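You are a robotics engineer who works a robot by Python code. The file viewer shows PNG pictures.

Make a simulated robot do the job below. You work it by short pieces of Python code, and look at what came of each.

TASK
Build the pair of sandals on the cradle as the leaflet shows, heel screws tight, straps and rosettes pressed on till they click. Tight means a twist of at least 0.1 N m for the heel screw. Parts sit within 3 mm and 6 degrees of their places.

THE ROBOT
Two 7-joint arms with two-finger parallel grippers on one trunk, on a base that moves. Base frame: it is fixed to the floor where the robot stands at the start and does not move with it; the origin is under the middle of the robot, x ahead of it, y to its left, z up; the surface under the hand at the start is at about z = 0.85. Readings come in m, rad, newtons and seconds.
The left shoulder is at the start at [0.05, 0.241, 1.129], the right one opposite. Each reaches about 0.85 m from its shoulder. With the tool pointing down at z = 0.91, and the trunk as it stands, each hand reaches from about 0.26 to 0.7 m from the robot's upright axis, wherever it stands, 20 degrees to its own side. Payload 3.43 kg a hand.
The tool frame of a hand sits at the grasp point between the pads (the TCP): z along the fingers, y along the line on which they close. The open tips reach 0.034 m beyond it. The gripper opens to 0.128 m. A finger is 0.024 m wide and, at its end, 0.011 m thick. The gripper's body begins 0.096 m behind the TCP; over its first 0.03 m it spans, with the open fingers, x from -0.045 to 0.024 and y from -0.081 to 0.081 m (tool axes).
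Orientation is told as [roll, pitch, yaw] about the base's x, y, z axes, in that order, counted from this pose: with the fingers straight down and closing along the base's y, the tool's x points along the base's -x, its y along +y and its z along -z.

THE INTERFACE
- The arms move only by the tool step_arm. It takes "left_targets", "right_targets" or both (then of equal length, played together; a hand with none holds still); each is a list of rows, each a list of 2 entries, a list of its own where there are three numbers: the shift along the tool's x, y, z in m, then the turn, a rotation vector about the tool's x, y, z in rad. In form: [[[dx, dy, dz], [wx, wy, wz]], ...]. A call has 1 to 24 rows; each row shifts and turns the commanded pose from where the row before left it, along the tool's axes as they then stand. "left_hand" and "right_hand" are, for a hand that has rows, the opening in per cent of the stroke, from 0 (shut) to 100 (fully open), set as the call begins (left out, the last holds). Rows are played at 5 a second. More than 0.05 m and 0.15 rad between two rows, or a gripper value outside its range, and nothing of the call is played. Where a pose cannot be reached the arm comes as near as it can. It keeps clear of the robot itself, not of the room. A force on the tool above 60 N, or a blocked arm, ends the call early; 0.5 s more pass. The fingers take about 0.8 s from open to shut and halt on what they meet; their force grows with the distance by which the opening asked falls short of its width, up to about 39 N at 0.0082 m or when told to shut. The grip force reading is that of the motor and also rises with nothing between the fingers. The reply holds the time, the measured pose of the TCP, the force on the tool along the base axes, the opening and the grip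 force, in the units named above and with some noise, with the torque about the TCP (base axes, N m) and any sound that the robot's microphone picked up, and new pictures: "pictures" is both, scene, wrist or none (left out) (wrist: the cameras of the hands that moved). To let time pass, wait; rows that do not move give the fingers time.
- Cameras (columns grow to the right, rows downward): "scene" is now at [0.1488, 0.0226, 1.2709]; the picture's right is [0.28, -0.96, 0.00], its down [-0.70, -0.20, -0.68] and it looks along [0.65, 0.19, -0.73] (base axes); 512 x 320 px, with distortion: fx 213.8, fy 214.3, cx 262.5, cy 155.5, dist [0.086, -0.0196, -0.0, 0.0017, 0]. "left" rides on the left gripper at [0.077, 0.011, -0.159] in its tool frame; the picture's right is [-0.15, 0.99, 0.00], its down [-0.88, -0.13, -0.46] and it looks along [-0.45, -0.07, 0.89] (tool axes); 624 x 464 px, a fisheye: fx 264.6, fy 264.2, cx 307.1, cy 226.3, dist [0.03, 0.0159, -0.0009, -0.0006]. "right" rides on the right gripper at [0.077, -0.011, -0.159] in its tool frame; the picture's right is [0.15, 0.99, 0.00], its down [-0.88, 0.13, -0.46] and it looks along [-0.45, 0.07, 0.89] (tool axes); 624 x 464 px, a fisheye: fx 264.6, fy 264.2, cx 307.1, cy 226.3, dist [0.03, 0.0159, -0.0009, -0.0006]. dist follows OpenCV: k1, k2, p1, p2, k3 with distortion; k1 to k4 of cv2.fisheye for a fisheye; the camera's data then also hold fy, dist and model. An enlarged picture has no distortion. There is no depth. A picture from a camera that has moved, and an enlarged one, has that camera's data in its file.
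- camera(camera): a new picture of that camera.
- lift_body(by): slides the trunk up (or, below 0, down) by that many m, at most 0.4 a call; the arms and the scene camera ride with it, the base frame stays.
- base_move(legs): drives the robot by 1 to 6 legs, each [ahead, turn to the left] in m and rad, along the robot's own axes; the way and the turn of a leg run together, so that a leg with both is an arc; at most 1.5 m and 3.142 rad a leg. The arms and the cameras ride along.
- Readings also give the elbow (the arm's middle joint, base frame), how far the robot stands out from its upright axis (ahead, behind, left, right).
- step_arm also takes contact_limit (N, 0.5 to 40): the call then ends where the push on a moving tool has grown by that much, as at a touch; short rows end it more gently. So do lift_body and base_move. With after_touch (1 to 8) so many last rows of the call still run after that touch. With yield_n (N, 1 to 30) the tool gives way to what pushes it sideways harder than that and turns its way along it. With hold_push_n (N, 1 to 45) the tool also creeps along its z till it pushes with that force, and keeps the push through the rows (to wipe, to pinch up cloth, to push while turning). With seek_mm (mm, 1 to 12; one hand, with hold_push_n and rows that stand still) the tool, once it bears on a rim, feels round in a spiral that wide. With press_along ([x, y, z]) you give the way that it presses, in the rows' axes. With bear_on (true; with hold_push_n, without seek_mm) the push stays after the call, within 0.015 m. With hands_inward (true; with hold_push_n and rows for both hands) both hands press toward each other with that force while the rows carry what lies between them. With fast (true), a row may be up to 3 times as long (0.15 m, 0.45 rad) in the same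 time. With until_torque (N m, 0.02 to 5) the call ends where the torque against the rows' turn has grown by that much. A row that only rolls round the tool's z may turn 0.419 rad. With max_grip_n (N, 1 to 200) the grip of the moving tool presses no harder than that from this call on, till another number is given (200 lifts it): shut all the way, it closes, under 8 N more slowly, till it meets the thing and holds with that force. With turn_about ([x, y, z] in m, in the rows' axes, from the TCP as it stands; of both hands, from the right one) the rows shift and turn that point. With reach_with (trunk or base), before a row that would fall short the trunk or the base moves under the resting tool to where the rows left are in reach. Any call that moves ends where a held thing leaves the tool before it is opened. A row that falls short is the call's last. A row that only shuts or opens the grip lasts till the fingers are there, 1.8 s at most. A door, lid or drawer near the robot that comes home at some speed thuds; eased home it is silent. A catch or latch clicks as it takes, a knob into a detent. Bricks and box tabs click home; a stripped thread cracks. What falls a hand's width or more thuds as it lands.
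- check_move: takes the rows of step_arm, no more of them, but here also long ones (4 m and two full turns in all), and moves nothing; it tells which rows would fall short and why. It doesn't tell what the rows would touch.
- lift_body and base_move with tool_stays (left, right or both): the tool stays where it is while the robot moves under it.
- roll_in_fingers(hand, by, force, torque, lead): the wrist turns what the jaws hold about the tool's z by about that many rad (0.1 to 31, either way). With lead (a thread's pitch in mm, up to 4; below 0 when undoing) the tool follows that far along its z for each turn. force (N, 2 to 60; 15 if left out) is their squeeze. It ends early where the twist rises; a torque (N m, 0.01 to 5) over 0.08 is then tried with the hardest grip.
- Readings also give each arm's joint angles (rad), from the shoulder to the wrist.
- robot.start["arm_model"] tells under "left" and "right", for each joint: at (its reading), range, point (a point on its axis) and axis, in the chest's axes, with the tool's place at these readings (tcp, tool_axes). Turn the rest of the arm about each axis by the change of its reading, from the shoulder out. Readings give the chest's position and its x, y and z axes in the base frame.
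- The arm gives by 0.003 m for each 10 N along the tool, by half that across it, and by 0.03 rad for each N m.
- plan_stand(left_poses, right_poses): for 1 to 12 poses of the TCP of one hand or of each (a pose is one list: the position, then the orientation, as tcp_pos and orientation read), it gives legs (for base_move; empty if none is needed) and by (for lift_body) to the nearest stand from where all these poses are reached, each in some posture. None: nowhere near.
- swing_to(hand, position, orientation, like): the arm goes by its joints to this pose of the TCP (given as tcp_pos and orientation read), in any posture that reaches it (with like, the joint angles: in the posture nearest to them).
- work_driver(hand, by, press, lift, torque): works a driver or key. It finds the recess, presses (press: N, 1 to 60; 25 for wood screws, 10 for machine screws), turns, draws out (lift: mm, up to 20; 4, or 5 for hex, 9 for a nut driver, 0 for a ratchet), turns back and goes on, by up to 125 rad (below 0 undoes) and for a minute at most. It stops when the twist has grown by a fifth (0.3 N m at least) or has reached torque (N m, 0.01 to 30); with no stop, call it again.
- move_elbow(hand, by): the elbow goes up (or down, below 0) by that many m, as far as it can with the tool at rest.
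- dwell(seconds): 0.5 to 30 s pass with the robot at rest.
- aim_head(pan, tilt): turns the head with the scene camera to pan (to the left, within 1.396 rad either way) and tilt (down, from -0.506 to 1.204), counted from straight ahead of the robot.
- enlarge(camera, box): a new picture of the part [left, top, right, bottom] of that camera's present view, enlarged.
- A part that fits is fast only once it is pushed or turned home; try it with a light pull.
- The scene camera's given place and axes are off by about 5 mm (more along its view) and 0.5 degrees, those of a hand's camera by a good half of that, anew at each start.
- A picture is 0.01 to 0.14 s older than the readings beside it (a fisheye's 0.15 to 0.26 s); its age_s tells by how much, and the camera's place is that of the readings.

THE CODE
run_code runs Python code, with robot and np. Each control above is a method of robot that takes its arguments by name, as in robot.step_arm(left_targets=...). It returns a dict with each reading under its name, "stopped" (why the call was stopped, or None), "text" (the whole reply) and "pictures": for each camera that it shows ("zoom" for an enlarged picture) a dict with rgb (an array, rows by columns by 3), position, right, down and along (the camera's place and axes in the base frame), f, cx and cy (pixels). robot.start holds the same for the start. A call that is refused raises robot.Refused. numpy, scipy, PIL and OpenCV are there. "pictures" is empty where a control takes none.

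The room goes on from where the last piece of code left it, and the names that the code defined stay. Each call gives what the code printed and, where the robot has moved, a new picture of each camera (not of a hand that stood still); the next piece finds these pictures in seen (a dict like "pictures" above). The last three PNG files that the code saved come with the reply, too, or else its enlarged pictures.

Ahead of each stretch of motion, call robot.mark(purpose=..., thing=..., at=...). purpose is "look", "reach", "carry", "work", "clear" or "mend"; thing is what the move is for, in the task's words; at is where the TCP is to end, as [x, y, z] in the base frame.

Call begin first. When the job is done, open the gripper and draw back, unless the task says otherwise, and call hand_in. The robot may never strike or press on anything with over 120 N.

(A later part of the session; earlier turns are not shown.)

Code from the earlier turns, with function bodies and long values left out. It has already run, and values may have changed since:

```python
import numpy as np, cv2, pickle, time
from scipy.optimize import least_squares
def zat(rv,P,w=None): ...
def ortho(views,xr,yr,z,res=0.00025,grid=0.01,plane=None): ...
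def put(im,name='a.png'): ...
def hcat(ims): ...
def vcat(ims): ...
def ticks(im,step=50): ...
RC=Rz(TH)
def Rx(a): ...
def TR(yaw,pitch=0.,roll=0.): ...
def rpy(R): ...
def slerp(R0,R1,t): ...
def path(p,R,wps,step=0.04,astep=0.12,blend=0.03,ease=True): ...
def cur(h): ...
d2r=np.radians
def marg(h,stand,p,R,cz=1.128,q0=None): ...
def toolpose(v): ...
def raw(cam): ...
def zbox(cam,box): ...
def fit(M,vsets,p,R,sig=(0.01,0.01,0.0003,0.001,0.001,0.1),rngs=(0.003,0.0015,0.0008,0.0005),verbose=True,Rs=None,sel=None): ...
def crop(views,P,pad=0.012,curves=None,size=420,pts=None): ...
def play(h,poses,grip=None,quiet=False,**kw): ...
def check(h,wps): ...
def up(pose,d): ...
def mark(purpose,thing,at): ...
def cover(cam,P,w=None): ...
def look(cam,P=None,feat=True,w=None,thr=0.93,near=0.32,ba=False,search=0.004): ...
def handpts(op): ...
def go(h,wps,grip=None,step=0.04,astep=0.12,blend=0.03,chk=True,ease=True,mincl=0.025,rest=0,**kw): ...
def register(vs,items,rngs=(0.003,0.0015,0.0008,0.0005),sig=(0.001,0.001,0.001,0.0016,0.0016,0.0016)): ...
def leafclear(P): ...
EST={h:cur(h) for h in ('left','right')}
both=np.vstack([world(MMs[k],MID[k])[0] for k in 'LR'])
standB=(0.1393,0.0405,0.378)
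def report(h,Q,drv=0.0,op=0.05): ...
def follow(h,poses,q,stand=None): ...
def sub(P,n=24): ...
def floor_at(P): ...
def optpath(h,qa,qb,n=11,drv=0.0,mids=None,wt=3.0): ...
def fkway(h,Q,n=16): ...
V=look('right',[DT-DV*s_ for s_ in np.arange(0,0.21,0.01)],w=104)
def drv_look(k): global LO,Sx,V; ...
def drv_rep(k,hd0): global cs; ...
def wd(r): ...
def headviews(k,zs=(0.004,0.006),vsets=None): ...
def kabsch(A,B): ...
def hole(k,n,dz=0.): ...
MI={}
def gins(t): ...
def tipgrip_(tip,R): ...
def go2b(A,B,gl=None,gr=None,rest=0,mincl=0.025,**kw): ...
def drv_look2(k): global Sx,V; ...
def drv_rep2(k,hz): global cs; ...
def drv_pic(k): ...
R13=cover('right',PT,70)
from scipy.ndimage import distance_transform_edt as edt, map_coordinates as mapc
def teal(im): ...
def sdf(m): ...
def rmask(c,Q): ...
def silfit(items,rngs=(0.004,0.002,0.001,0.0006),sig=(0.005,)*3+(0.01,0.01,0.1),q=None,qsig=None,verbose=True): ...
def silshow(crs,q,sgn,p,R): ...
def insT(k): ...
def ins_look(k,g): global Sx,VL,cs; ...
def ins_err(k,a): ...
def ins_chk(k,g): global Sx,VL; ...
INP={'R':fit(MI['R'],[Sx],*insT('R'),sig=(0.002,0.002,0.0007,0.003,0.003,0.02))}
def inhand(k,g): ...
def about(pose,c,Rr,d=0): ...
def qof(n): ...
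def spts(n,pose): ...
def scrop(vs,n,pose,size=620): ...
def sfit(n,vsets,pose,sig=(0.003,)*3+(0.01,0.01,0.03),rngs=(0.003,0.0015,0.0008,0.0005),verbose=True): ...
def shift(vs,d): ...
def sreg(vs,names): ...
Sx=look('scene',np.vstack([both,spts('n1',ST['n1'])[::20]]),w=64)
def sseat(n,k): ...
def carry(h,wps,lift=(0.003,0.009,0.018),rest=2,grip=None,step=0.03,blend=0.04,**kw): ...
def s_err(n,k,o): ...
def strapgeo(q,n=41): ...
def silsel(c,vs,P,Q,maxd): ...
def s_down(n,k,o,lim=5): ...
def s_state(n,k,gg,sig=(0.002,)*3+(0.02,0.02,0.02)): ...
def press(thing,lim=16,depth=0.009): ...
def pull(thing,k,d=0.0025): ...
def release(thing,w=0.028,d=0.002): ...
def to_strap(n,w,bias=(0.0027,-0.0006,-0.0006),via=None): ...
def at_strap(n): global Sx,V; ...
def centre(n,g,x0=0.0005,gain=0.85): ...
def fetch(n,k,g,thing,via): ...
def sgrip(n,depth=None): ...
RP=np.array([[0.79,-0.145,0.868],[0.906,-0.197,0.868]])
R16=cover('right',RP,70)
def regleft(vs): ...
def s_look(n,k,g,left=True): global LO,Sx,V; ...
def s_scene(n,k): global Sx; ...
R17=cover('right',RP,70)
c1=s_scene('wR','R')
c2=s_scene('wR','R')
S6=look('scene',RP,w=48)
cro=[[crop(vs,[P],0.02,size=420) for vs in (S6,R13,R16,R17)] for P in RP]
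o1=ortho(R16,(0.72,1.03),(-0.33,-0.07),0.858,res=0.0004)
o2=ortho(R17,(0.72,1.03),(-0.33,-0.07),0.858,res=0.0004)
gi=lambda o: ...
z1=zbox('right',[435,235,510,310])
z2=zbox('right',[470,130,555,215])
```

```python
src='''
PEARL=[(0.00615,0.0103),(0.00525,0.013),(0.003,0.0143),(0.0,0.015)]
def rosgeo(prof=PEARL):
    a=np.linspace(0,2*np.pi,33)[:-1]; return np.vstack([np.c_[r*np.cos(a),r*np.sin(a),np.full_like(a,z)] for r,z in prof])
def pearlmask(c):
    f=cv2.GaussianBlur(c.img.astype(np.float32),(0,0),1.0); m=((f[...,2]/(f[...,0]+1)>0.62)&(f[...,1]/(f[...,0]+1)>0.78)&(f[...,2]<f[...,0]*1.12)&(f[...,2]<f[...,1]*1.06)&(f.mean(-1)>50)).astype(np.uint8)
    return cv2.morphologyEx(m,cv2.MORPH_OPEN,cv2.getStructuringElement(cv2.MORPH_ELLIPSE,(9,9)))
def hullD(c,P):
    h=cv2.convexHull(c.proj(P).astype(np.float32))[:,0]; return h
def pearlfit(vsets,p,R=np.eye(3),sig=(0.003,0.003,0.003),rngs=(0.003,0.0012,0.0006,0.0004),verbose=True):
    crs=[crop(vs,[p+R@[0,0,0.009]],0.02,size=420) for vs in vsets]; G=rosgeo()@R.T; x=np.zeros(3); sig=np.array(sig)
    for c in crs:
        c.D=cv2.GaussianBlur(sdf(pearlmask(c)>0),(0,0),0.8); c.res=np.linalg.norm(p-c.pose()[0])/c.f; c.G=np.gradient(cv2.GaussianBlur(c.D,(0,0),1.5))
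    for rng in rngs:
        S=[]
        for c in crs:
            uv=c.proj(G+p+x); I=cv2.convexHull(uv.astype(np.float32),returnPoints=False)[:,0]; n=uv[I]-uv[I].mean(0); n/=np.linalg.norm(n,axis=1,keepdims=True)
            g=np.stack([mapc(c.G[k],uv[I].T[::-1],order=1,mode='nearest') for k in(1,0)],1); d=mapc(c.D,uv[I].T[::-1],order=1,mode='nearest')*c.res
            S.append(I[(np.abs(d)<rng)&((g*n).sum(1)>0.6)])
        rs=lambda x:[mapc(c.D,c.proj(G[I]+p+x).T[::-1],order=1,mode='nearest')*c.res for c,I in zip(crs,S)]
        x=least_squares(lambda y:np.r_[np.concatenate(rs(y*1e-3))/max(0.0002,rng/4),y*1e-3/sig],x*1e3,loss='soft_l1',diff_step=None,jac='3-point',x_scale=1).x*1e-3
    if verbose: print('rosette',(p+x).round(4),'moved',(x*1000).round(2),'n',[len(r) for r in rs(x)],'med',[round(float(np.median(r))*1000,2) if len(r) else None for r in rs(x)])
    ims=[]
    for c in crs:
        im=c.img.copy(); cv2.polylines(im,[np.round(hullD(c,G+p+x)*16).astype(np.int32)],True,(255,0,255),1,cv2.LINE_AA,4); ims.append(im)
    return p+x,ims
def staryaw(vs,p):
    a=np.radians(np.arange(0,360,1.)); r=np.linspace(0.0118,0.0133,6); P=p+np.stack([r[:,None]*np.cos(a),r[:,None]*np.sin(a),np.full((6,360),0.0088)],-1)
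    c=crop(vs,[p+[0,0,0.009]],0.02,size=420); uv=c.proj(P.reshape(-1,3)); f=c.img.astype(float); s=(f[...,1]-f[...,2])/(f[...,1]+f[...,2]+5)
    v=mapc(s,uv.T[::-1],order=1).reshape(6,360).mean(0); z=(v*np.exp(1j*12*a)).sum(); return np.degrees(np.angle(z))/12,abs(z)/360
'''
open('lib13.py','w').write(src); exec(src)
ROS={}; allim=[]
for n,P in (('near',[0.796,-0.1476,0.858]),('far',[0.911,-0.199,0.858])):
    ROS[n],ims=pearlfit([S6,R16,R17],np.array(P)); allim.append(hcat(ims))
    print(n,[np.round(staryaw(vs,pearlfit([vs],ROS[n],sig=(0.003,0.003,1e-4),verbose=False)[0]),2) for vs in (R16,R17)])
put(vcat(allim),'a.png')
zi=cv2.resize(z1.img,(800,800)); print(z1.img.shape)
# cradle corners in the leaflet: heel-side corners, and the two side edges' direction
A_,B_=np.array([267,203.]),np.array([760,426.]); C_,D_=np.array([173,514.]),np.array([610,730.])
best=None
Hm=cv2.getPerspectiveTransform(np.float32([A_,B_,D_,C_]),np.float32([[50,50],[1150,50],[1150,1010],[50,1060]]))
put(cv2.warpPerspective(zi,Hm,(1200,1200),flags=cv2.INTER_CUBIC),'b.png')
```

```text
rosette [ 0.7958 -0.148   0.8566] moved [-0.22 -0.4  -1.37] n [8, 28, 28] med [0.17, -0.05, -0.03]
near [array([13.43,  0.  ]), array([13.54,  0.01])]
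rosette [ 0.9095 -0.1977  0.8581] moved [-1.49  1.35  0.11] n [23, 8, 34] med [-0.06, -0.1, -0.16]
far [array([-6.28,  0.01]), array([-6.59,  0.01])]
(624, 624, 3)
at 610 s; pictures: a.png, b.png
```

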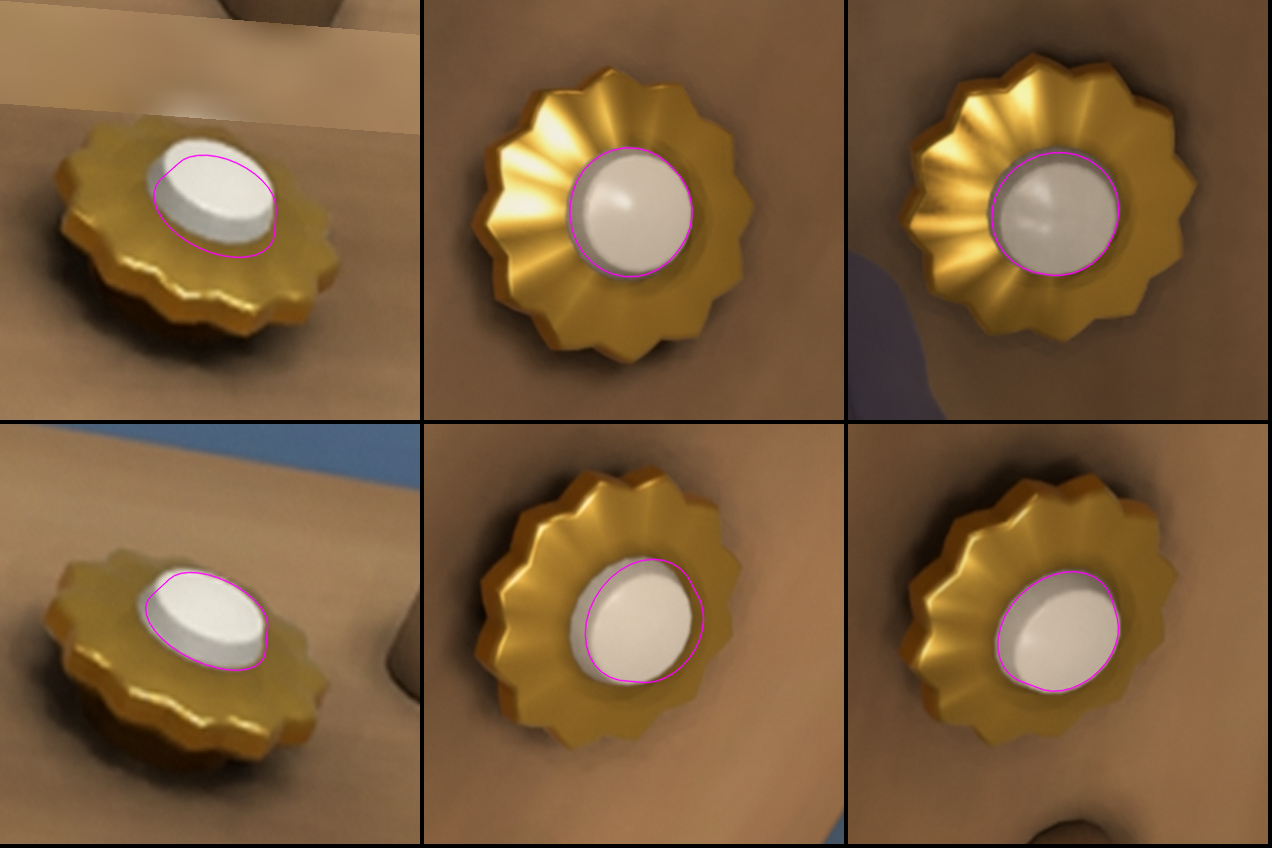

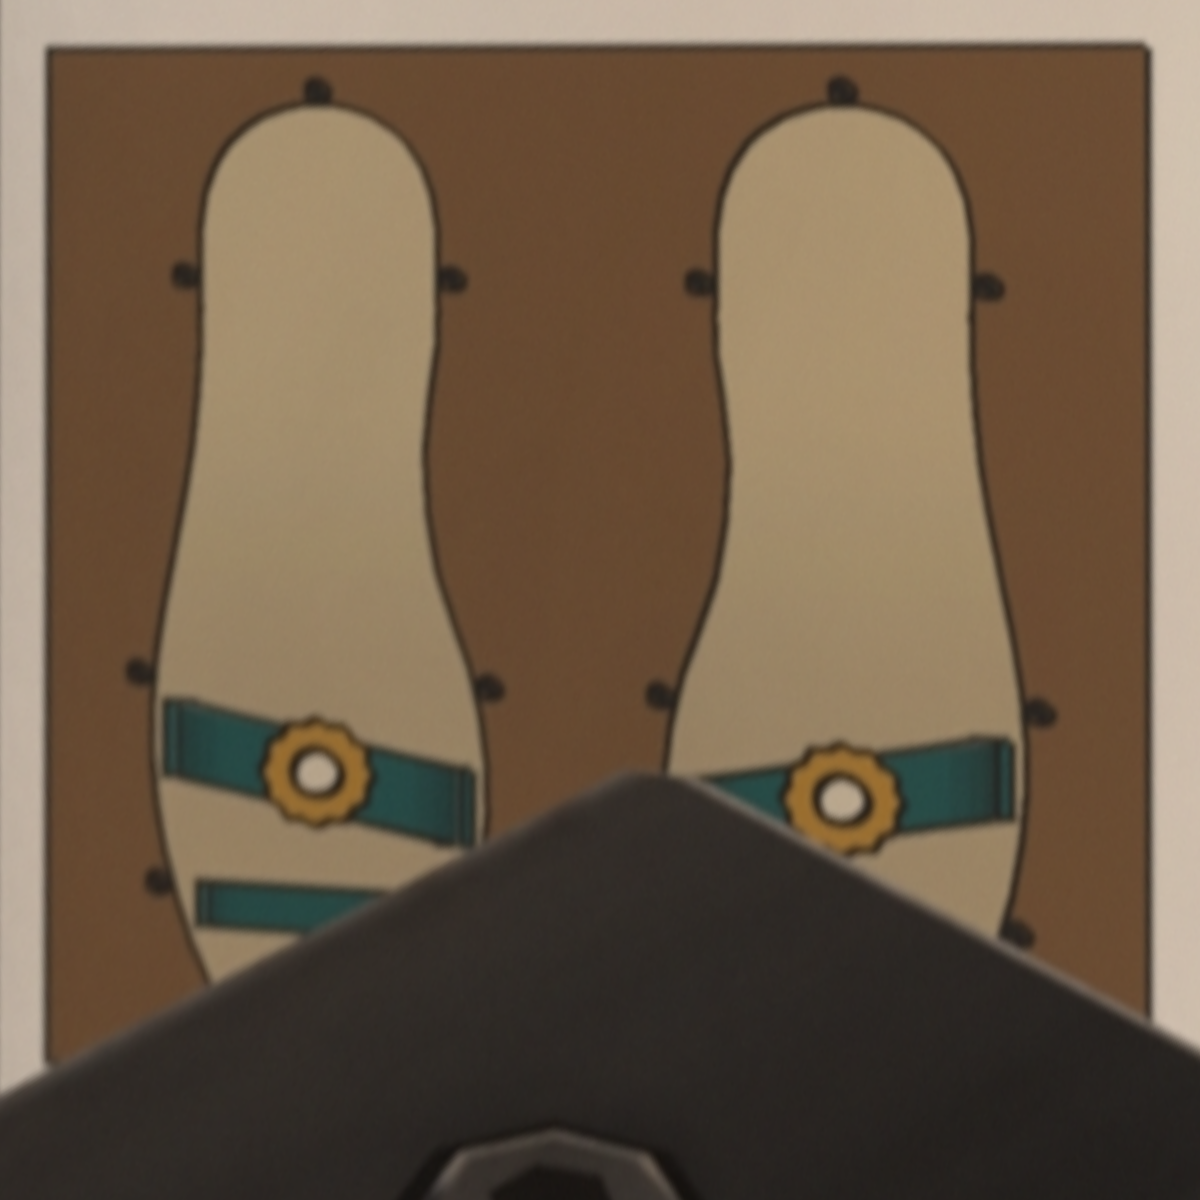

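```python
ZT=0.8585
for n in ROS:
    ROS[n],_=pearlfit([S6],np.r_[ROS[n][:2],ZT],sig=(0.003,0.003,1e-5))
def star(p,yaw,z=0.0088):
    a=d2r(yaw)+np.arange(24)*np.pi/12; r=np.where(np.arange(24)%2,0.0117,0.0132); return p+np.c_[r*np.cos(a),r*np.sin(a),np.full(24,z)]
release('wide strap on the right sandal',w=0.034,d=0.0028)
Gr=tipgrip_(ROS['near']+[0,0,0.003],TR(d2r(-61.5))); Hr=up(Gr,0.022)
p,R=cur('right'); p=p+[0.0015,-0.0005,-0.0005]; EST['right']=(p,R)
mark('reach','first rosette',Gr[0])
go('right',[(p+[0,0,0.04],R),(np.array([0.68,-0.04,0.985]),slerp(R,Gr[1],0.6)),up(Gr,0.05),Hr],grip=0.042,step=0.032,blend=0.04,rest=2)
def at_ros(n,yaw):
    global V,Sx
    V=cover('right',[ROS[n]+[0,0,0.01]],70); EST['right']=toolpose(V[0])
    q,_=pearlfit([V],ROS[n],sig=(0.004,0.004,1e-5)); shift(V,ROS[n]-q+[0,0,-0.0005]); q,ims=pearlfit([V],ROS[n],sig=(0.004,0.004,1e-5),verbose=False); shift(V,ROS[n]-q)
    p,R=EST['right']; print('tip vs rosette',((p+R[:,2]*0.034-ROS[n])*1000).round(1),'rpy',np.degrees(rpy(R)).round(1),'star',np.round(staryaw(V,ROS[n]),2))
    return crop(V,[ROS[n]+[0,0,0.009]],0.03,size=620,pts=star(ROS[n],yaw)[::2]).img
im=at_ros('near',13.5)
qf,_=pearlfit([R17],ROS['far'],sig=(0.004,0.004,1e-5),verbose=False)
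Sx=look('scene',both,w=64)
for k in 'LR':
    INP[k]=fit(MI[k],[Sx],*INP[k],sig=(0.001,0.001,0.0003,0.002,0.002,0.01),verbose=False); ins_err(k,INP[k])
LO=cover('left',both,104); regleft(LO)
STUD={k:sseat('w',k)[0]+[0,0,0.0477] for k in 'LR'}
Sx+=[zat(Sx[0],STUD[k],44) for k in 'LR']; LO+=[zat(LO[0],STUD['L'],60)]
cst=[crop(x,[STUD[k]],0.014,size=400,pts=[STUD[k]]) for x,k in ((Sx,'L'),(LO,'L'),(Sx,'R'))]
put(vcat([hcat([im,crop(R17,[qf+[0,0,0.009]],0.02,size=620,pts=star(qf,-6.4)[::2]).img]),hcat([ticks(c.img) for c in cst])]))
```

```text
rosette [ 0.7956 -0.1467  0.8585] moved [-0.21  1.27  0.  ] n [34] med [-0.16]
rosette [ 0.9093 -0.1969  0.8585] moved [-0.18  0.74  0.  ] n [36] med [-0.25]
right tcp [0.5793, 0.1409, 0.957] rpy [  0.3  -0.2 -95. ] F [-0.3, 0.1, -0.7] T [-0.02, 0.01, -0.01] w 0.0341 gf 0.1
   clock: 611.5 | right joints allow a turn about the tool's z of: [2.793, -3.142]
right tcp [0.7927, -0.1475, 0.9184] rpy [ -0.4   0.1 -61.4] F [0.6, -0.6, -0.1] T [-0.02, -0.02, -0.02] w 0.0419 gf 0.0
   clock: 615.0 | right joints allow a turn about the tool's z of: [4.363, -1.571]
rosette [ 0.7945 -0.1474  0.8585] moved [-1.1  -0.65  0.  ] n [34] med [-0.09]
tip vs rosette [-2.1 -0.  25.6] rpy [ -0.4   0.1 -61.5] star [12.7   0.01]
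locate scene 2 deg [-0.   -0.01 -0.  ] mm [0.  0.  0.1] res {} rms 0.07
heel [ 0.4  0.7 -0.3] toe [ 0.5 -0.5 -0. ] deg [ 0.04 -0.07 -0.36]
heel [ 0.4 -0.2  0.1] toe [ 0.4 -0.2 -0.1] deg [ 0.07  0.07 -0.01]
register left mm [-0.11 -0.54 -0.16] deg [ 0.03 -0.09 -0.07]
at 615 s; pictures: scene, right, a.png
```

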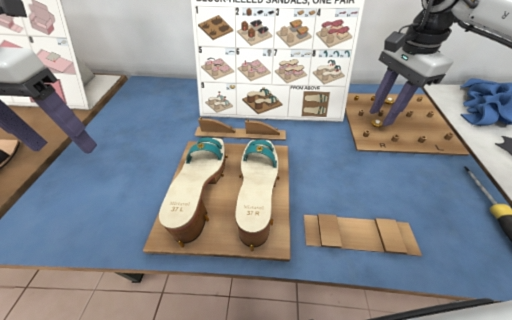

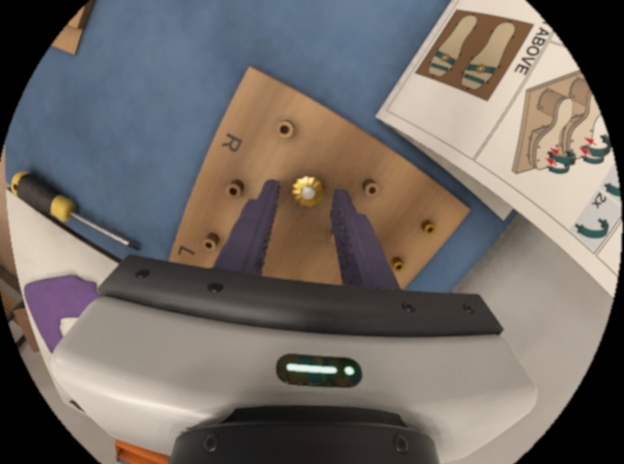

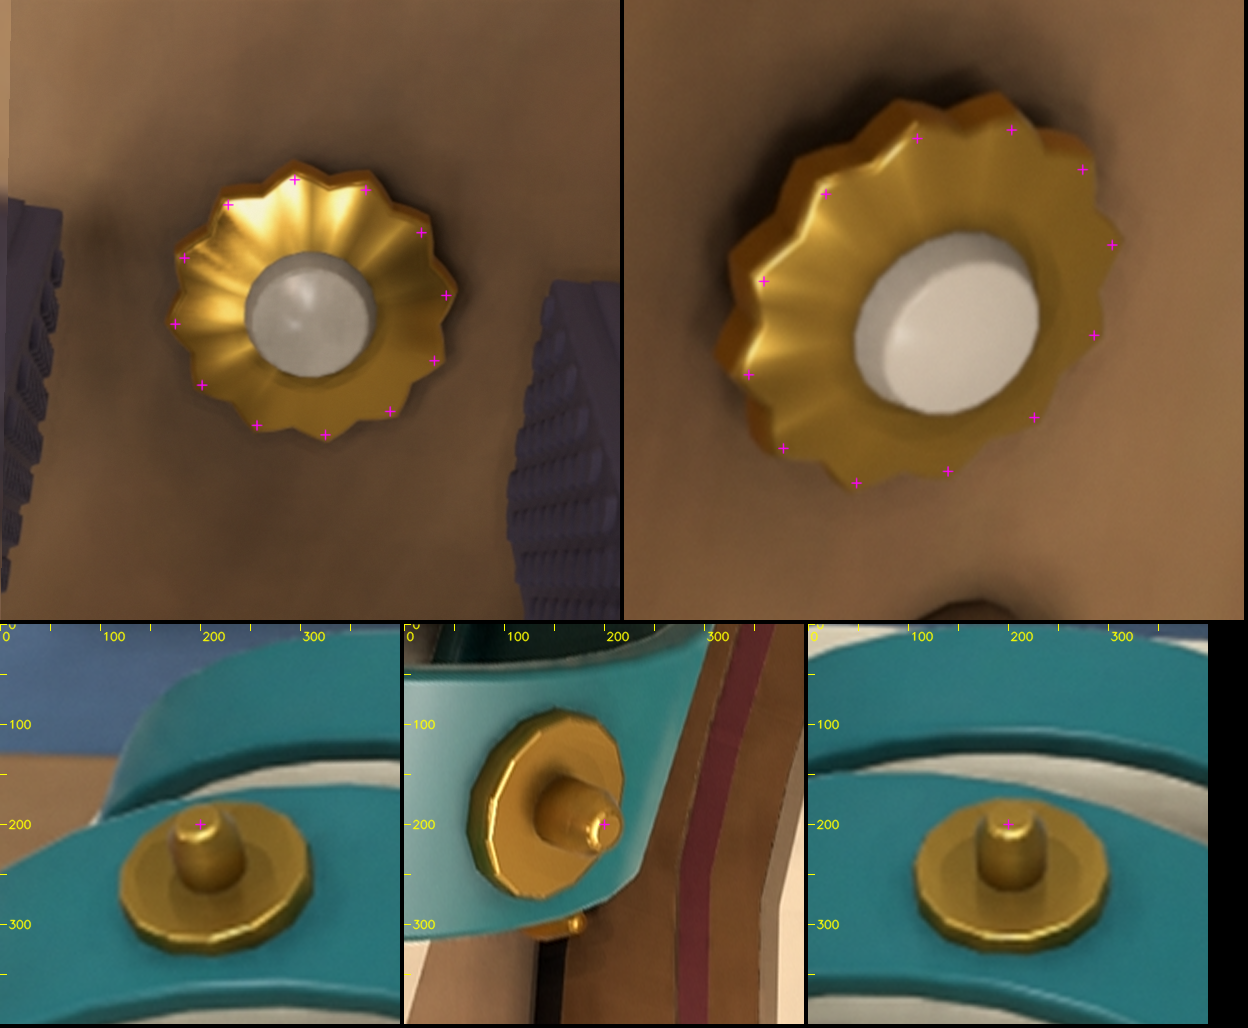

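```python
p,R=EST['right']; tip=p+R[:,2]*0.034; d=ROS['near']+[0.0003,0.0002,0.003]-tip; d[:2]*=0.85
go('right',[(p+d,R)],step=0.008,rest=2)
put(at_ros('near',13))
```

```text
right tcp [0.7951, -0.1469, 0.8961] rpy [ -0.4   0.1 -61.5] F [-0.4, -0.4, 1.1] T [0.01, 0.01, 0.02] w 0.0419 gf 0.0
   clock: 616.3 | right joints allow a turn about the tool's z of: [4.363, -1.571]
rosette [ 0.7953 -0.1472  0.8585] moved [-0.31 -0.47  0.  ] n [34] med [-0.1]
tip vs rosette [ 0.2 -0.2  3.3] rpy [ -0.4   0.  -61.6] star [12.44  0.01]
at 616 s; pictures: scene, right, a.png
```

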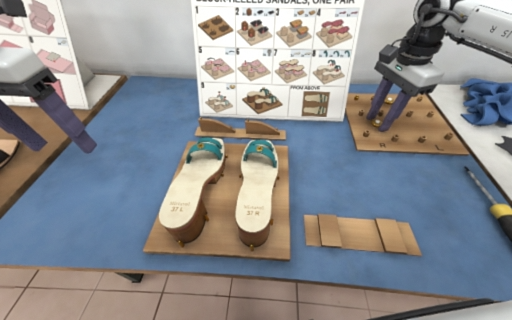

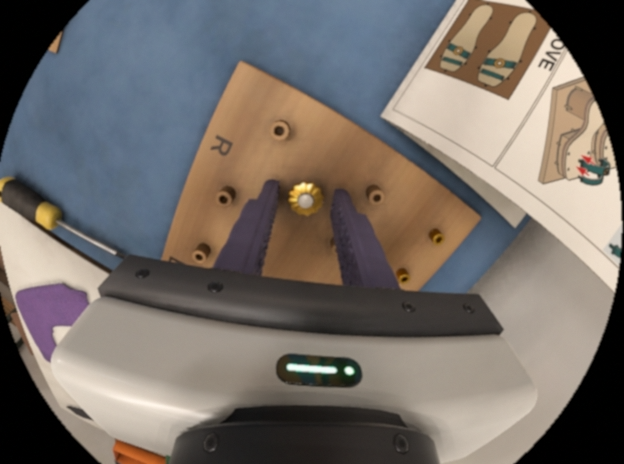

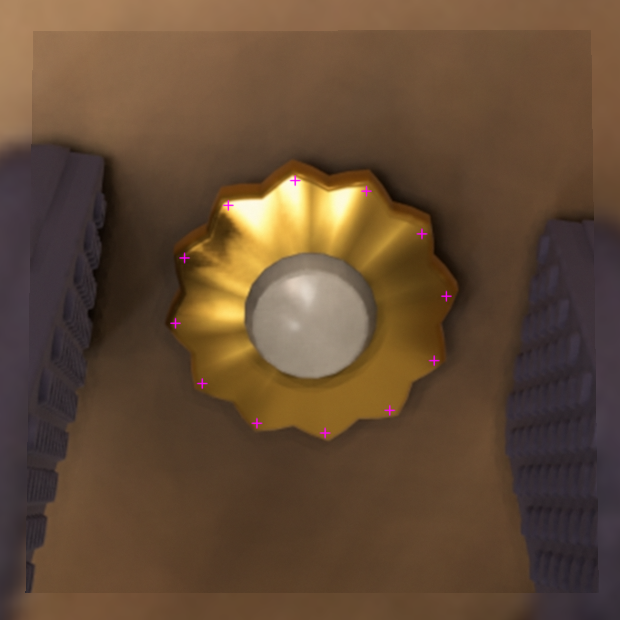

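```python
p,R=EST['right']; play('right',[(p-[0,0,0.001],R)]*6,0.0,max_grip_n=28)
zt=cur('right')[0][2]-0.0005
def ros_inhand(gz=None,g=None):
    """rosette's foot in the tool frame, from the hand's camera; its depth along the vertical is taken as known"""
    p,R=EST['right']; P0=p+R@g if g is not None else None
    vs=cover('right',[P0+[0,0,0.01]],70); tp=toolpose(vs[0]); P0=tp[0]+tp[1]@g
    q,ims=pearlfit([vs],P0,sig=(0.003,0.003,1e-5)); y=staryaw(vs,q)[0]
    g2=tp[1].T@(q-tp[0]); print('rosette in tool',(g2*1000).round(1),'star',round(y,1),'tool yaw',np.degrees(rpy(tp[1])[2]).round(1)); return g2,y-np.degrees(rpy(tp[1])[2]),crop(vs,[q+[0,0,0.009]],0.022,size=520,pts=star(q,y)[::2]).img
gR,dy,im=ros_inhand(g=np.array([0,0,zt-ZT]))
put(im)
```

```text
right tcp [0.794, -0.1468, 0.8958] rpy [ -0.1   0.  -61.6] F [-0.6, -0.7, -0.9] T [0.01, -0.02, 0.02] w 0.0253 gf 22.9
   clock: 618.9 | right joints allow a turn about the tool's z of: [4.363, -1.571]
rosette [ 0.7943 -0.1469  0.8585] moved [ 0.13 -0.1   0.  ] n [30] med [-0.11]
rosette in tool [-0.1  0.1 36.8] star 12.4 tool yaw -61.6
at 619 s; pictures: scene, right, a.png
```

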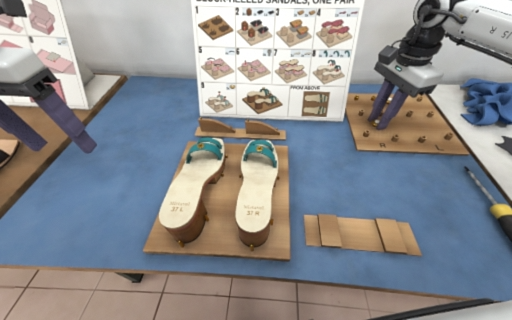

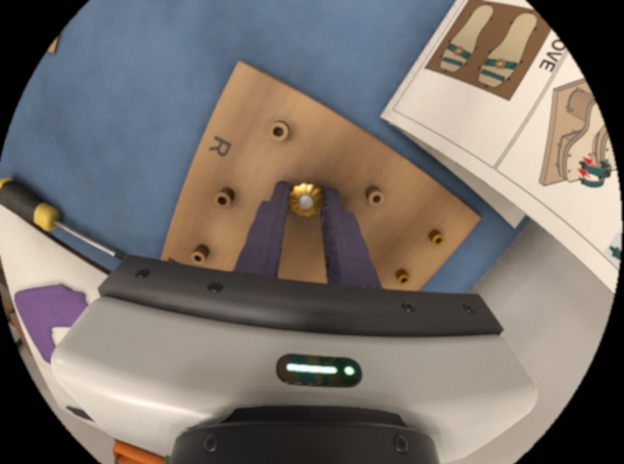

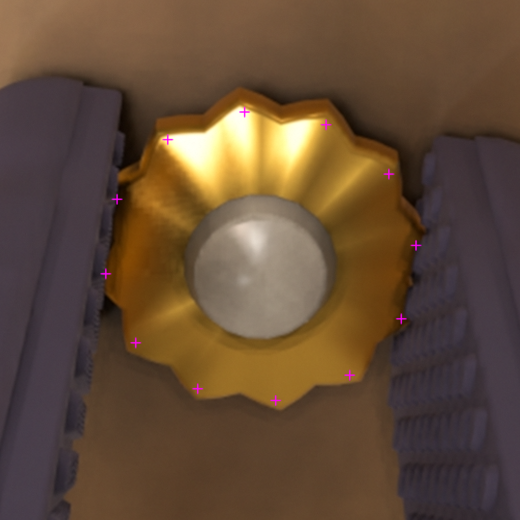

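```python
Rp=TR(d2r(6.4-74.0)); Hs=(STUD['L']+[0,0,0.008]-Rp@gR,Rp); p,R=EST['right']
wr=[(p+[0,0,0.05],R),(np.array([0.68,-0.03,1.01]),slerp(R,Rp,0.5)),(Hs[0]+[0.006,-0.035,0.028],Rp),Hs]
B=path(p,R,wr,step=0.03,blend=0.04); lc=min(leafclear(handpts(0.026)@b[1].T+b[0]) for b in B); print('leaf',round(lc,3)); assert lc>0.03
mark('carry','rosette to the left sandal',Hs[0]); carry('right',wr,lift=(0.008,))
def ros_look(k,g):
    global V,LO,Sx
    p,R=EST['right']; P0=p+R@g; it=[(MI[j],INP[j]) for j in 'LR']; P_=np.vstack([both,[P0]])
    V=cover('right',P_,104); register(V,it,rngs=(0.003,0.0015,0.001,0.0005),sig=(0.002,0.002,0.001)+(0.002,)*3); V+=[zat(V[0],P0+[0,0,0.01],70)]
    Sx=look('scene',P_,w=64); Sx+=[zat(Sx[0],P0,44)]
    LO=cover('left',P_,104); regleft(LO); LO+=[zat(LO[0],P0,60)]
    p,R=EST['right']; P0=p+R@g; print('by the hand',((P0-STUD[k])@RC*1000).round(1)); return P0
def ros_show(k,q,vsets):
    a=np.linspace(0,6.28,40); ring=lambda c,r:c+np.c_[r*np.cos(a),r*np.sin(a),0*a]
    put(hcat([ticks(crop(x,[q+[0,0,0.012],STUD[k]-[0,0,0.006]],0.017,size=560,pts=[STUD[k],q],curves=[ring(q,0.008),ring(q+[0,0,0.0103],0.00615),ring(STUD[k]-[0,0,0.0054],0.007)]).img) for x in vsets]))
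P0=ros_look('L',gR)
q,_=pearlfit([V,LO],P0,sig=(0.002,0.002,0.002)); print('by the pearl',((q-STUD['L'])@RC*1000).round(1))
ros_show('L',q,(V,LO,Sx))
```

```text
leaf 0.041
right tcp [0.5627, 0.2653, 0.9888] rpy [  0.3  -0.1 -67.5] F [0.2, -0.6, 0.1] T [0.0, 0.0, -0.01] w 0.0253 gf 23.0
   clock: 623.4 | right joints allow a turn about the tool's z of: [3.316, -2.618]
register right mm [ 1.59 -0.25 -1.77] deg [-0.02 -0.01 -0.07]
locate scene 2 deg [ 0.   -0.01  0.  ] mm [0.  0.  0.1] res {} rms 0.07
register left mm [ 0.03 -0.4   0.01] deg [ 0.01 -0.06 -0.07]
by the hand [-0.7  0.9  8.5]
rosette [0.5642 0.2652 0.9508] moved [-0.54  0.23  0.61] n [28, 26] med [-0.1, -0.01]
by the pearl [-1.2  1.2  9.1]
at 623 s; pictures: scene, right, a.png
```

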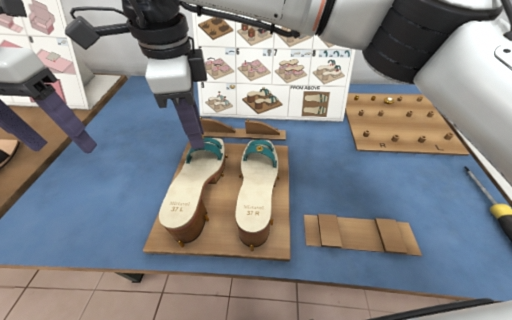

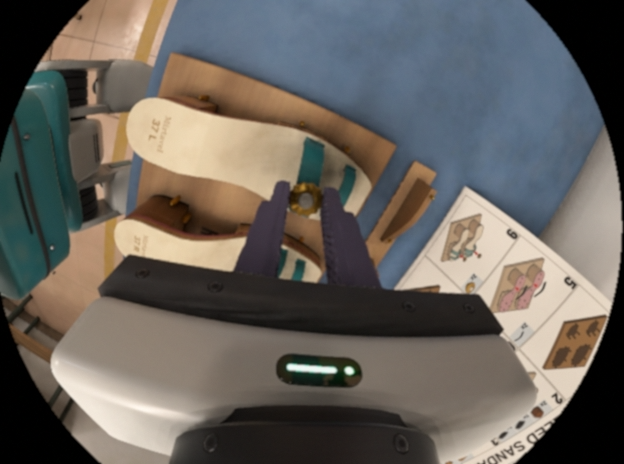

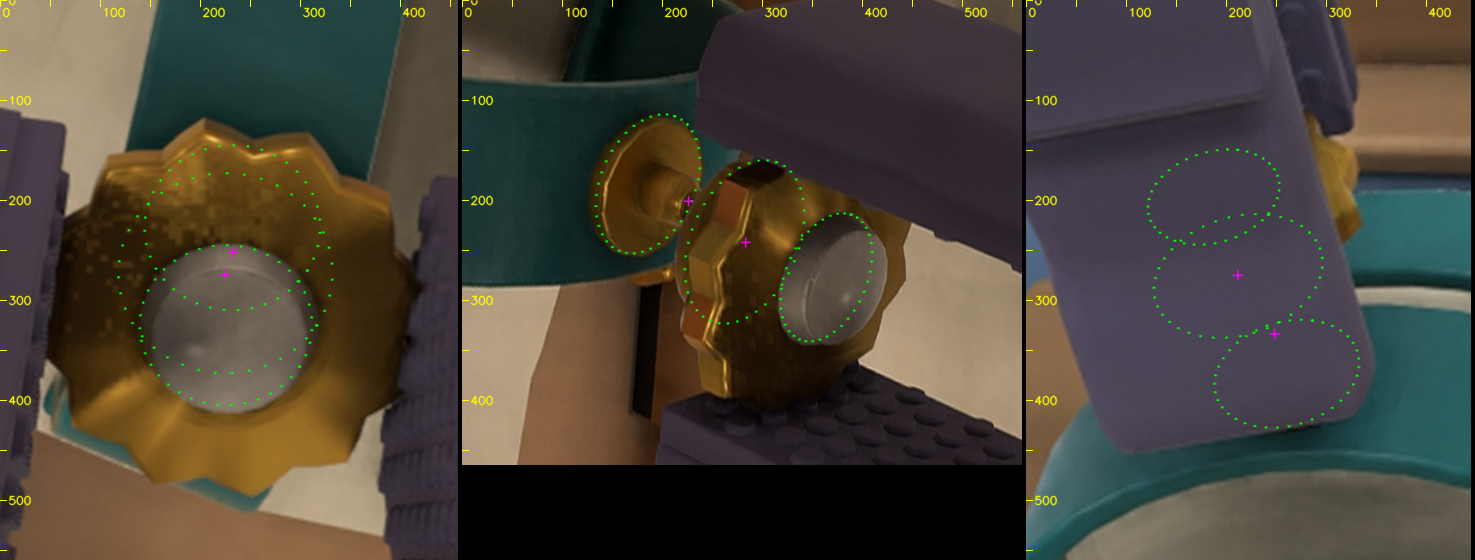

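```python
def ros_down(k,e,lim=7):
    p,R=EST['right']; d=-RC@np.r_[e[:2],0]*0.9
    mark('carry','rosette',p+d-[0,0,e[2]+0.0054])
    z0=cur('right')[0][2]
    r=go('right',[(p+d-[0,0,e[2]-0.003],R),(p+d-[0,0,e[2]+0.0054+0.003],R)],step=0.0028,blend=0.001,ease=False,contact_limit=lim)
    print('went down',round((z0-cur('right')[0][2])*1000,1),'of',round((e[2]+0.0054)*1000,1))
ros_down('L',np.array([-0.0011,0.0011,0.009]))
P0=ros_look('L',gR)
q,_=pearlfit([V,LO],P0,sig=(0.002,0.002,0.002)); print('by the pearl',((q-STUD['L'])@RC*1000).round(1))
ros_show('L',q,(V,LO,Sx))
```

```text
right tcp [0.5652, 0.265, 0.9791] rpy [  0.3  -0.1 -67.5] F [-0.4, -0.7, 1.8] T [0.01, -0.04, -0.03] w 0.0253 gf 22.5
   clock: 625.2 | right joints allow a turn about the tool's z of: [3.316, -2.618] | stopped in row 6 (right hand): the force on the tool changed by as much as was asked; the commanded pose now lies on the row's line, as far along as the tool got
went down 9.7 of 14.4
register right mm [ 1.79 -0.02 -0.57] deg [ 0.09 -0.03 -0.05]
locate scene 2 deg [ 0.   -0.01  0.  ] mm [0.  0.  0.1] res {} rms 0.07
register left mm [ 0.25 -0.39  0.61] deg [ 0.1  -0.03 -0.13]
by the hand [2.1 0.5 0.2]
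rosette [0.5667 0.2655 0.9438] moved [-0.93  0.6   1.87] n [26, 27] med [-0.06, 0.01]
by the pearl [1.3 1.2 2. ]
at 625 s; pictures: scene, right, a.png
```

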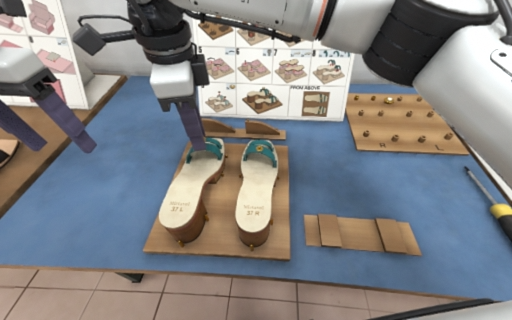

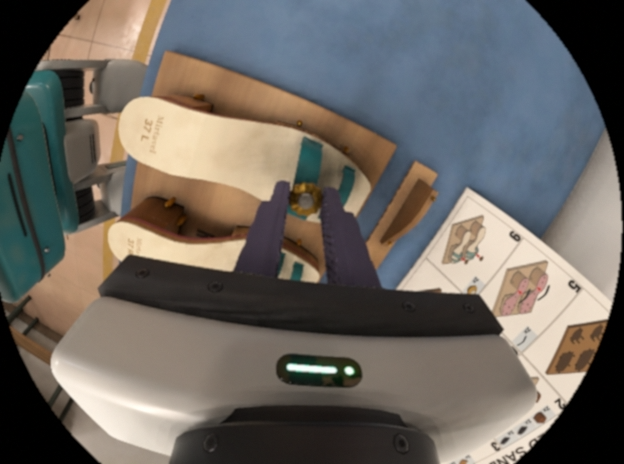

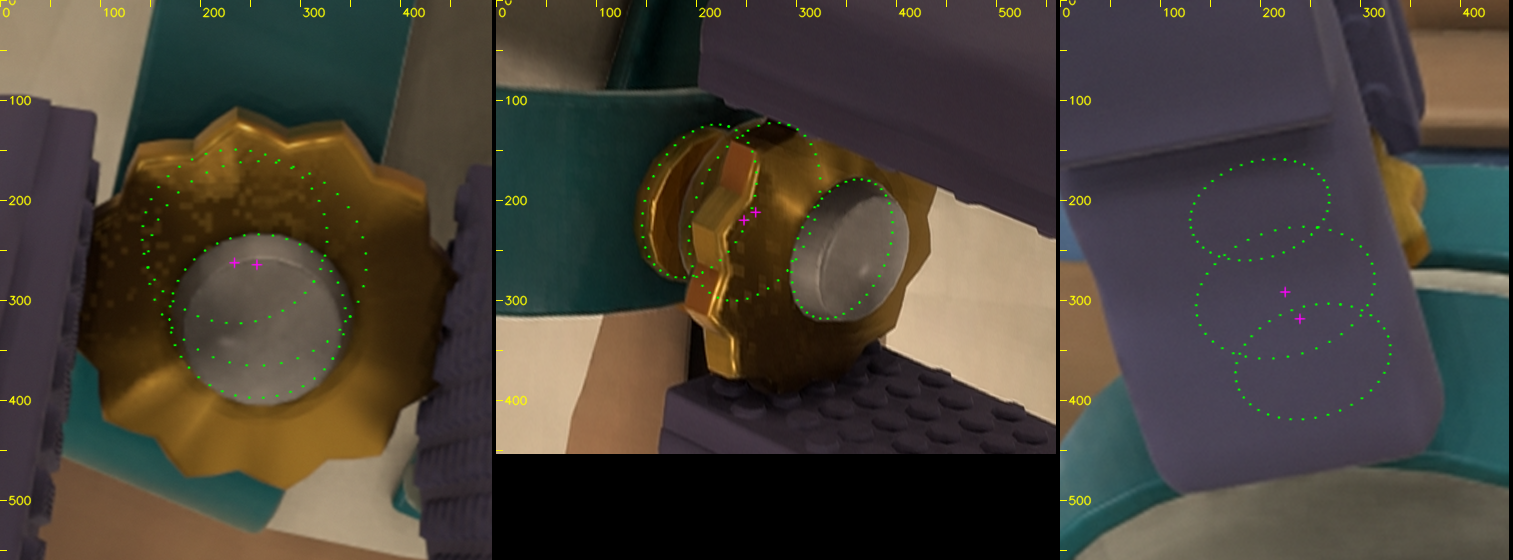

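```python
p,R=EST['right']; d=RC@np.array([-0.0015,-0.0007,0]); z0=cur('right')[0]
mark('work','rosette on the left sandal',p+d-[0,0,0.005])
r=play('right',[(p+d*t,R) for t in (0.25,0.5,0.75,1,1,1,1,1)],hold_push_n=4)
print('moved',((cur('right')[0]-z0)@RC*1000).round(1))
P0=ros_look('L',gR)
q,_=pearlfit([V,LO],P0,sig=(0.002,0.002,0.002)); print('by the pearl',((q-STUD['L'])@RC*1000).round(1))
ros_show('L',q,(V,LO,Sx))
```

```text
right tcp [0.564, 0.2639, 0.9747] rpy [  0.2   0.  -67.4] F [1.0, -0.2, 3.5] T [-0.04, 0.04, 0.03] w 0.0253 gf 23.3
   clock: 627.0 | right joints allow a turn about the tool's z of: [3.316, -2.618] | heard: snap
moved [-1.3 -1.  -4.4]
register right mm [ 1.1   0.33 -0.8 ] deg [ 0.15 -0.13 -0.13]
locate scene 2 deg [-0.   -0.01 -0.  ] mm [0.  0.  0.1] res {} rms 0.07
register left mm [ 0.76 -0.27  0.71] deg [ 0.05 -0.01 -0.18]
by the hand [ 0.4 -0.6 -4.7]
rosette [0.5653 0.2642 0.9388] moved [-0.74  0.59  1.77] n [27, 26] med [-0.07, -0.01]
by the pearl [-0.3  0.  -3. ]
at 627 s; pictures: scene, right, a.png
```

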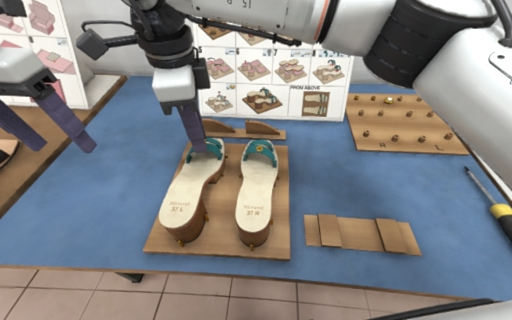

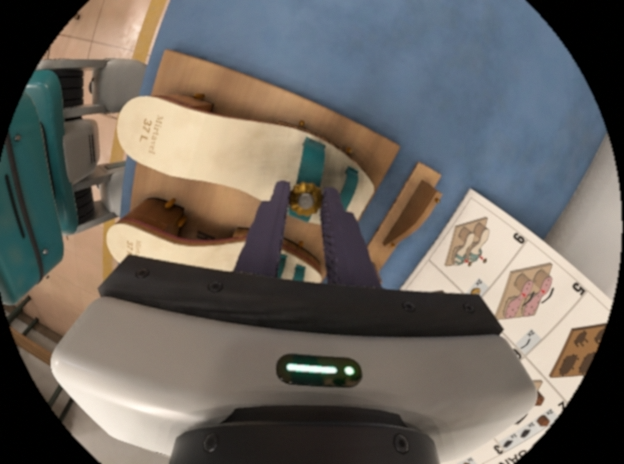

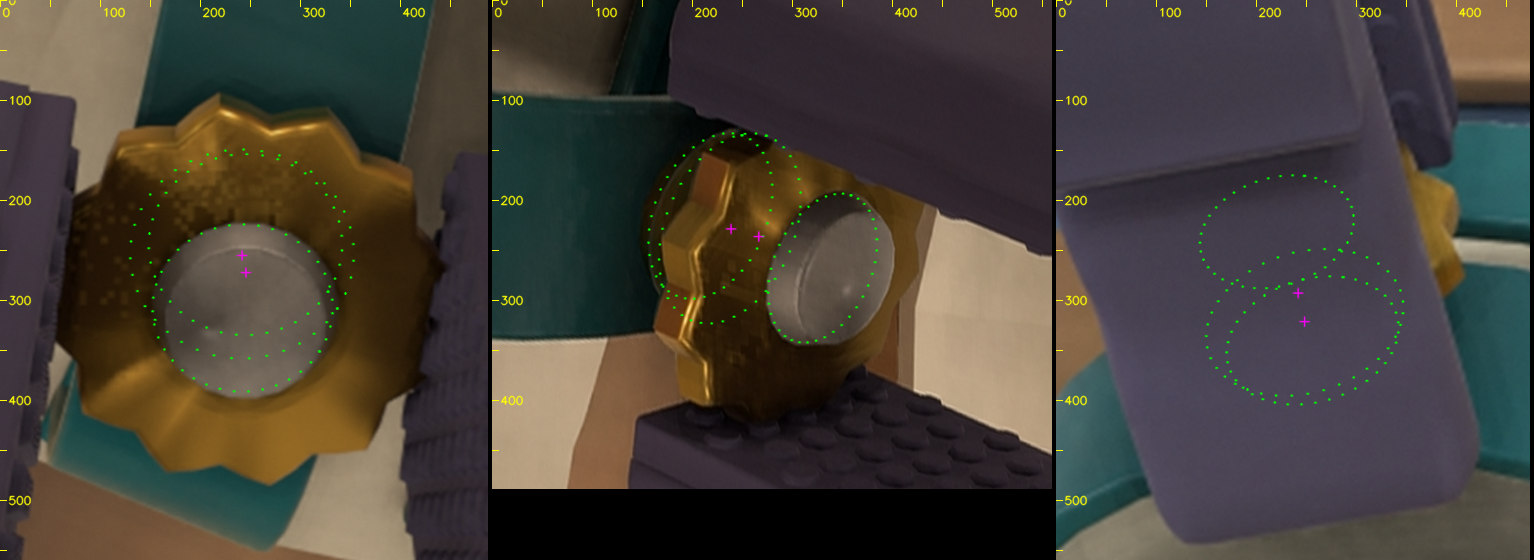

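```python
EST['right']=cur('right')
r=press('rosette on the left sandal',lim=8,depth=0.007)
LO=cover('left',[STUD['L']],70); c1=crop(LO,[STUD['L']-[0,0,0.02]],0.045,size=620)
seat=pull('rosette on the left sandal','L',d=0.003)
LO=cover('left',[STUD['L']],70); c2=crop(LO,[STUD['L']-[0,0,0.02]],0.045,size=620)
put(hcat([ticks(c1.img),ticks(c2.img)]))
```

```text
right tcp [0.5638, 0.2637, 0.9746] rpy [  0.7   0.3 -67.4] F [0.9, 0.0, 1.1] T [-0.02, 0.02, 0.04] w 0.0253 gf 23.4
   clock: 628.6 | right joints allow a turn about the tool's z of: [3.316, -2.618] | stopped in row 4 (right hand): the force on the tool changed by as much as was asked; the commanded pose now lies on the row's line, as far along as the tool got
right tcp [0.564, 0.2619, 0.9763] rpy [  0.3  -0.2 -67.6] F [-0.9, 0.8, -2.1] T [0.08, -0.14, 0.0] w 0.0253 gf 22.7
   clock: 629.7 | right joints allow a turn about the tool's z of: [3.316, -2.618]
locate scene 2 deg [-0.   -0.01 -0.  ] mm [0.  0.  0.1] res {} rms 0.07
insole toe moved [ 0.1 -0.1  1.8] heel [-0.1 -0.2  1. ]
at 630 s; pictures: scene, a.png
```

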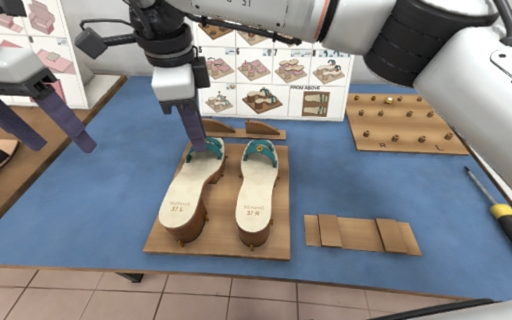

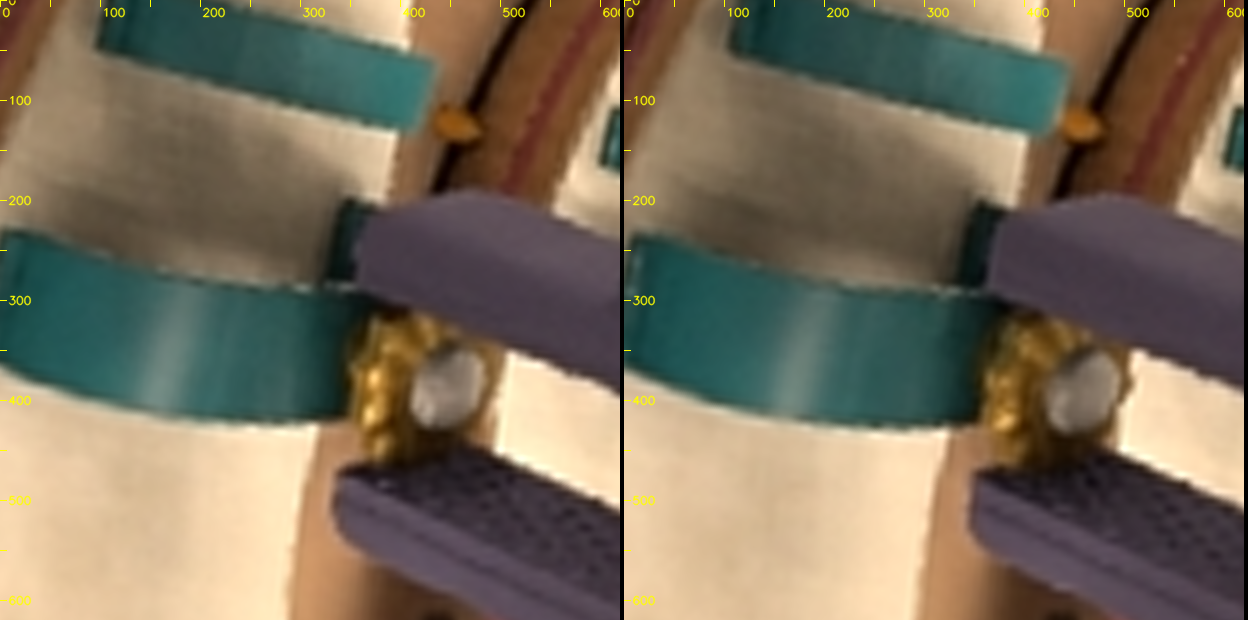

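```python
def rosgrasp(t,yaw=-51.4,zt=0.0036):
    R_=TR(d2r(yaw),d2r(t)); c=ROS['far']+[0,0,0.00725]; return tipgrip_(c+R_[:,2]*(0.00725-zt)/np.cos(d2r(t)),R_)
for t in (-8,-10,-12,-14,-17):
    G_=rosgrasp(t); m=marg('right',standB,*G_,q0=np.array([1.7,0.7,-1.7,0.8,-1.4,1.5,-1.9])); 
    H_=handpts(0.042)@G_[1].T+G_[0]
    print(t,m[0].round(2),round(m[1],4),round(m[2],2),'leaf',round(leafclear(H_),3),'xmax',H_[:,0].max().round(3),check('right',[(np.array([0.7,-0.05,1.0]),G_[1]),up(G_,0.05),G_])[:110])
```

```text
-8 [ 1.58  0.45 -1.69  0.15 -1.57  1.48 -2.17] 0.0002 0.11 leaf 0.044 xmax 0.991 every row is in reach
-10 [ 1.6   0.57 -1.73  0.4  -1.59  1.46 -2.03] 0.0 0.37 leaf 0.043 xmax 0.988 every row is in reach
-12 [ 1.61  0.61 -1.74  0.51 -1.62  1.45 -1.95] 0.0 0.48 leaf 0.041 xmax 0.985 every row is in reach
-14 [ 1.62  0.64 -1.76  0.6  -1.65  1.44 -1.89] 0.0 0.56 leaf 0.039 xmax 0.982 every row is in reach
-17 [ 1.63  0.67 -1.77  0.7  -1.7   1.42 -1.81] 0.0 0.58 leaf 0.036 xmax 0.978 every row is in reach
at 630 s; pictures: scene
```

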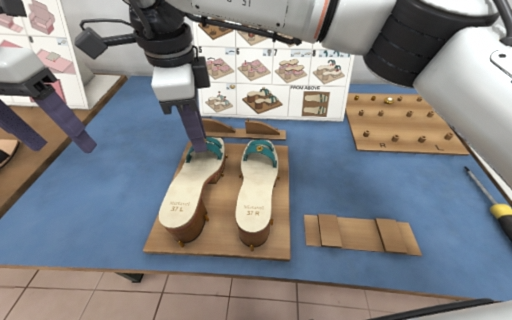

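```python
Gr=rosgrasp(-12); Hr=up(Gr,0.022)
p,R=cur('right'); p=p+[0.002,-0.0007,-0.0033]
wr=[(p+[0,0,0.045],R),(np.array([0.66,-0.04,1.015]),slerp(R,Gr[1],0.6)),(np.array([0.80,-0.185,0.985]),Gr[1]),up(Gr,0.05),Hr]
B=path(p,R,wr,step=0.034,blend=0.05); lc=min(leafclear(handpts(0.042)@b[1].T+b[0]) for b in B); print('leaf',round(lc,3),len(B)); assert lc>0.03
release('rosette on the left sandal',w=0.042,d=0.0028)
p,R=cur('right'); p=p+[0.002,-0.0007,-0.0005]; EST['right']=(p,R); wr[0]=(p+[0,0,0.045],R)
mark('reach','second rosette',Gr[0])
go('right',wr,step=0.034,blend=0.05,rest=2)
im=at_ros('far',-6.4)
print('tool vs plan',((EST['right'][0]-Hr[0])*1000).round(1))
Sx=look('scene',both,w=64)
for k in 'LR':
    INP[k]=fit(MI[k],[Sx],*INP[k],sig=(0.001,0.001,0.0003,0.002,0.002,0.01),verbose=False); ins_err(k,INP[k])
put(hcat([im,crop(Sx,np.vstack([both,[STUD['L']+[0,0,0.02]]]),0.02,size=700).img]))
```

```text
leaf 0.05 22
right tcp [0.5633, 0.2618, 0.9733] rpy [  0.3  -0.2 -67.6] F [0.2, -0.4, -0.4] T [-0.01, 0.0, -0.01] w 0.0424 gf 0.0
   clock: 631.1 | right joints allow a turn about the tool's z of: [3.316, -2.618]
right tcp [0.9041, -0.1886, 0.9166] rpy [  0.  -11.5 -51.6] F [-0.8, 0.3, 0.2] T [-0.02, 0.0, -0.02] w 0.0424 gf 0.1
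   clock: 636.1 | right joints allow a turn about the tool's z of: [4.887, -1.047]
rosette [ 0.9076 -0.1955  0.8585] moved [-1.7   1.46  0.  ] n [34] med [-0.11]
tip vs rosette [ 1.1  0.9 24. ] rpy [  0.1 -11.5 -51.7] star [-6.72  0.01]
tool vs plan [ 0.8  1.2 -1.5]
locate scene 2 deg [-0.   -0.01 -0.  ] mm [0.  0.  0.1] res {} rms 0.06
heel [ 0.1  0.9 -0.3] toe [ 0.1 -0.5 -0.1] deg [ 0.01 -0.05 -0.4 ]
heel [ 0.5 -0.2  0.1] toe [ 0.5 -0.2 -0.2] deg [ 0.14  0.09 -0.03]
at 636 s; pictures: scene, right, a.png
```

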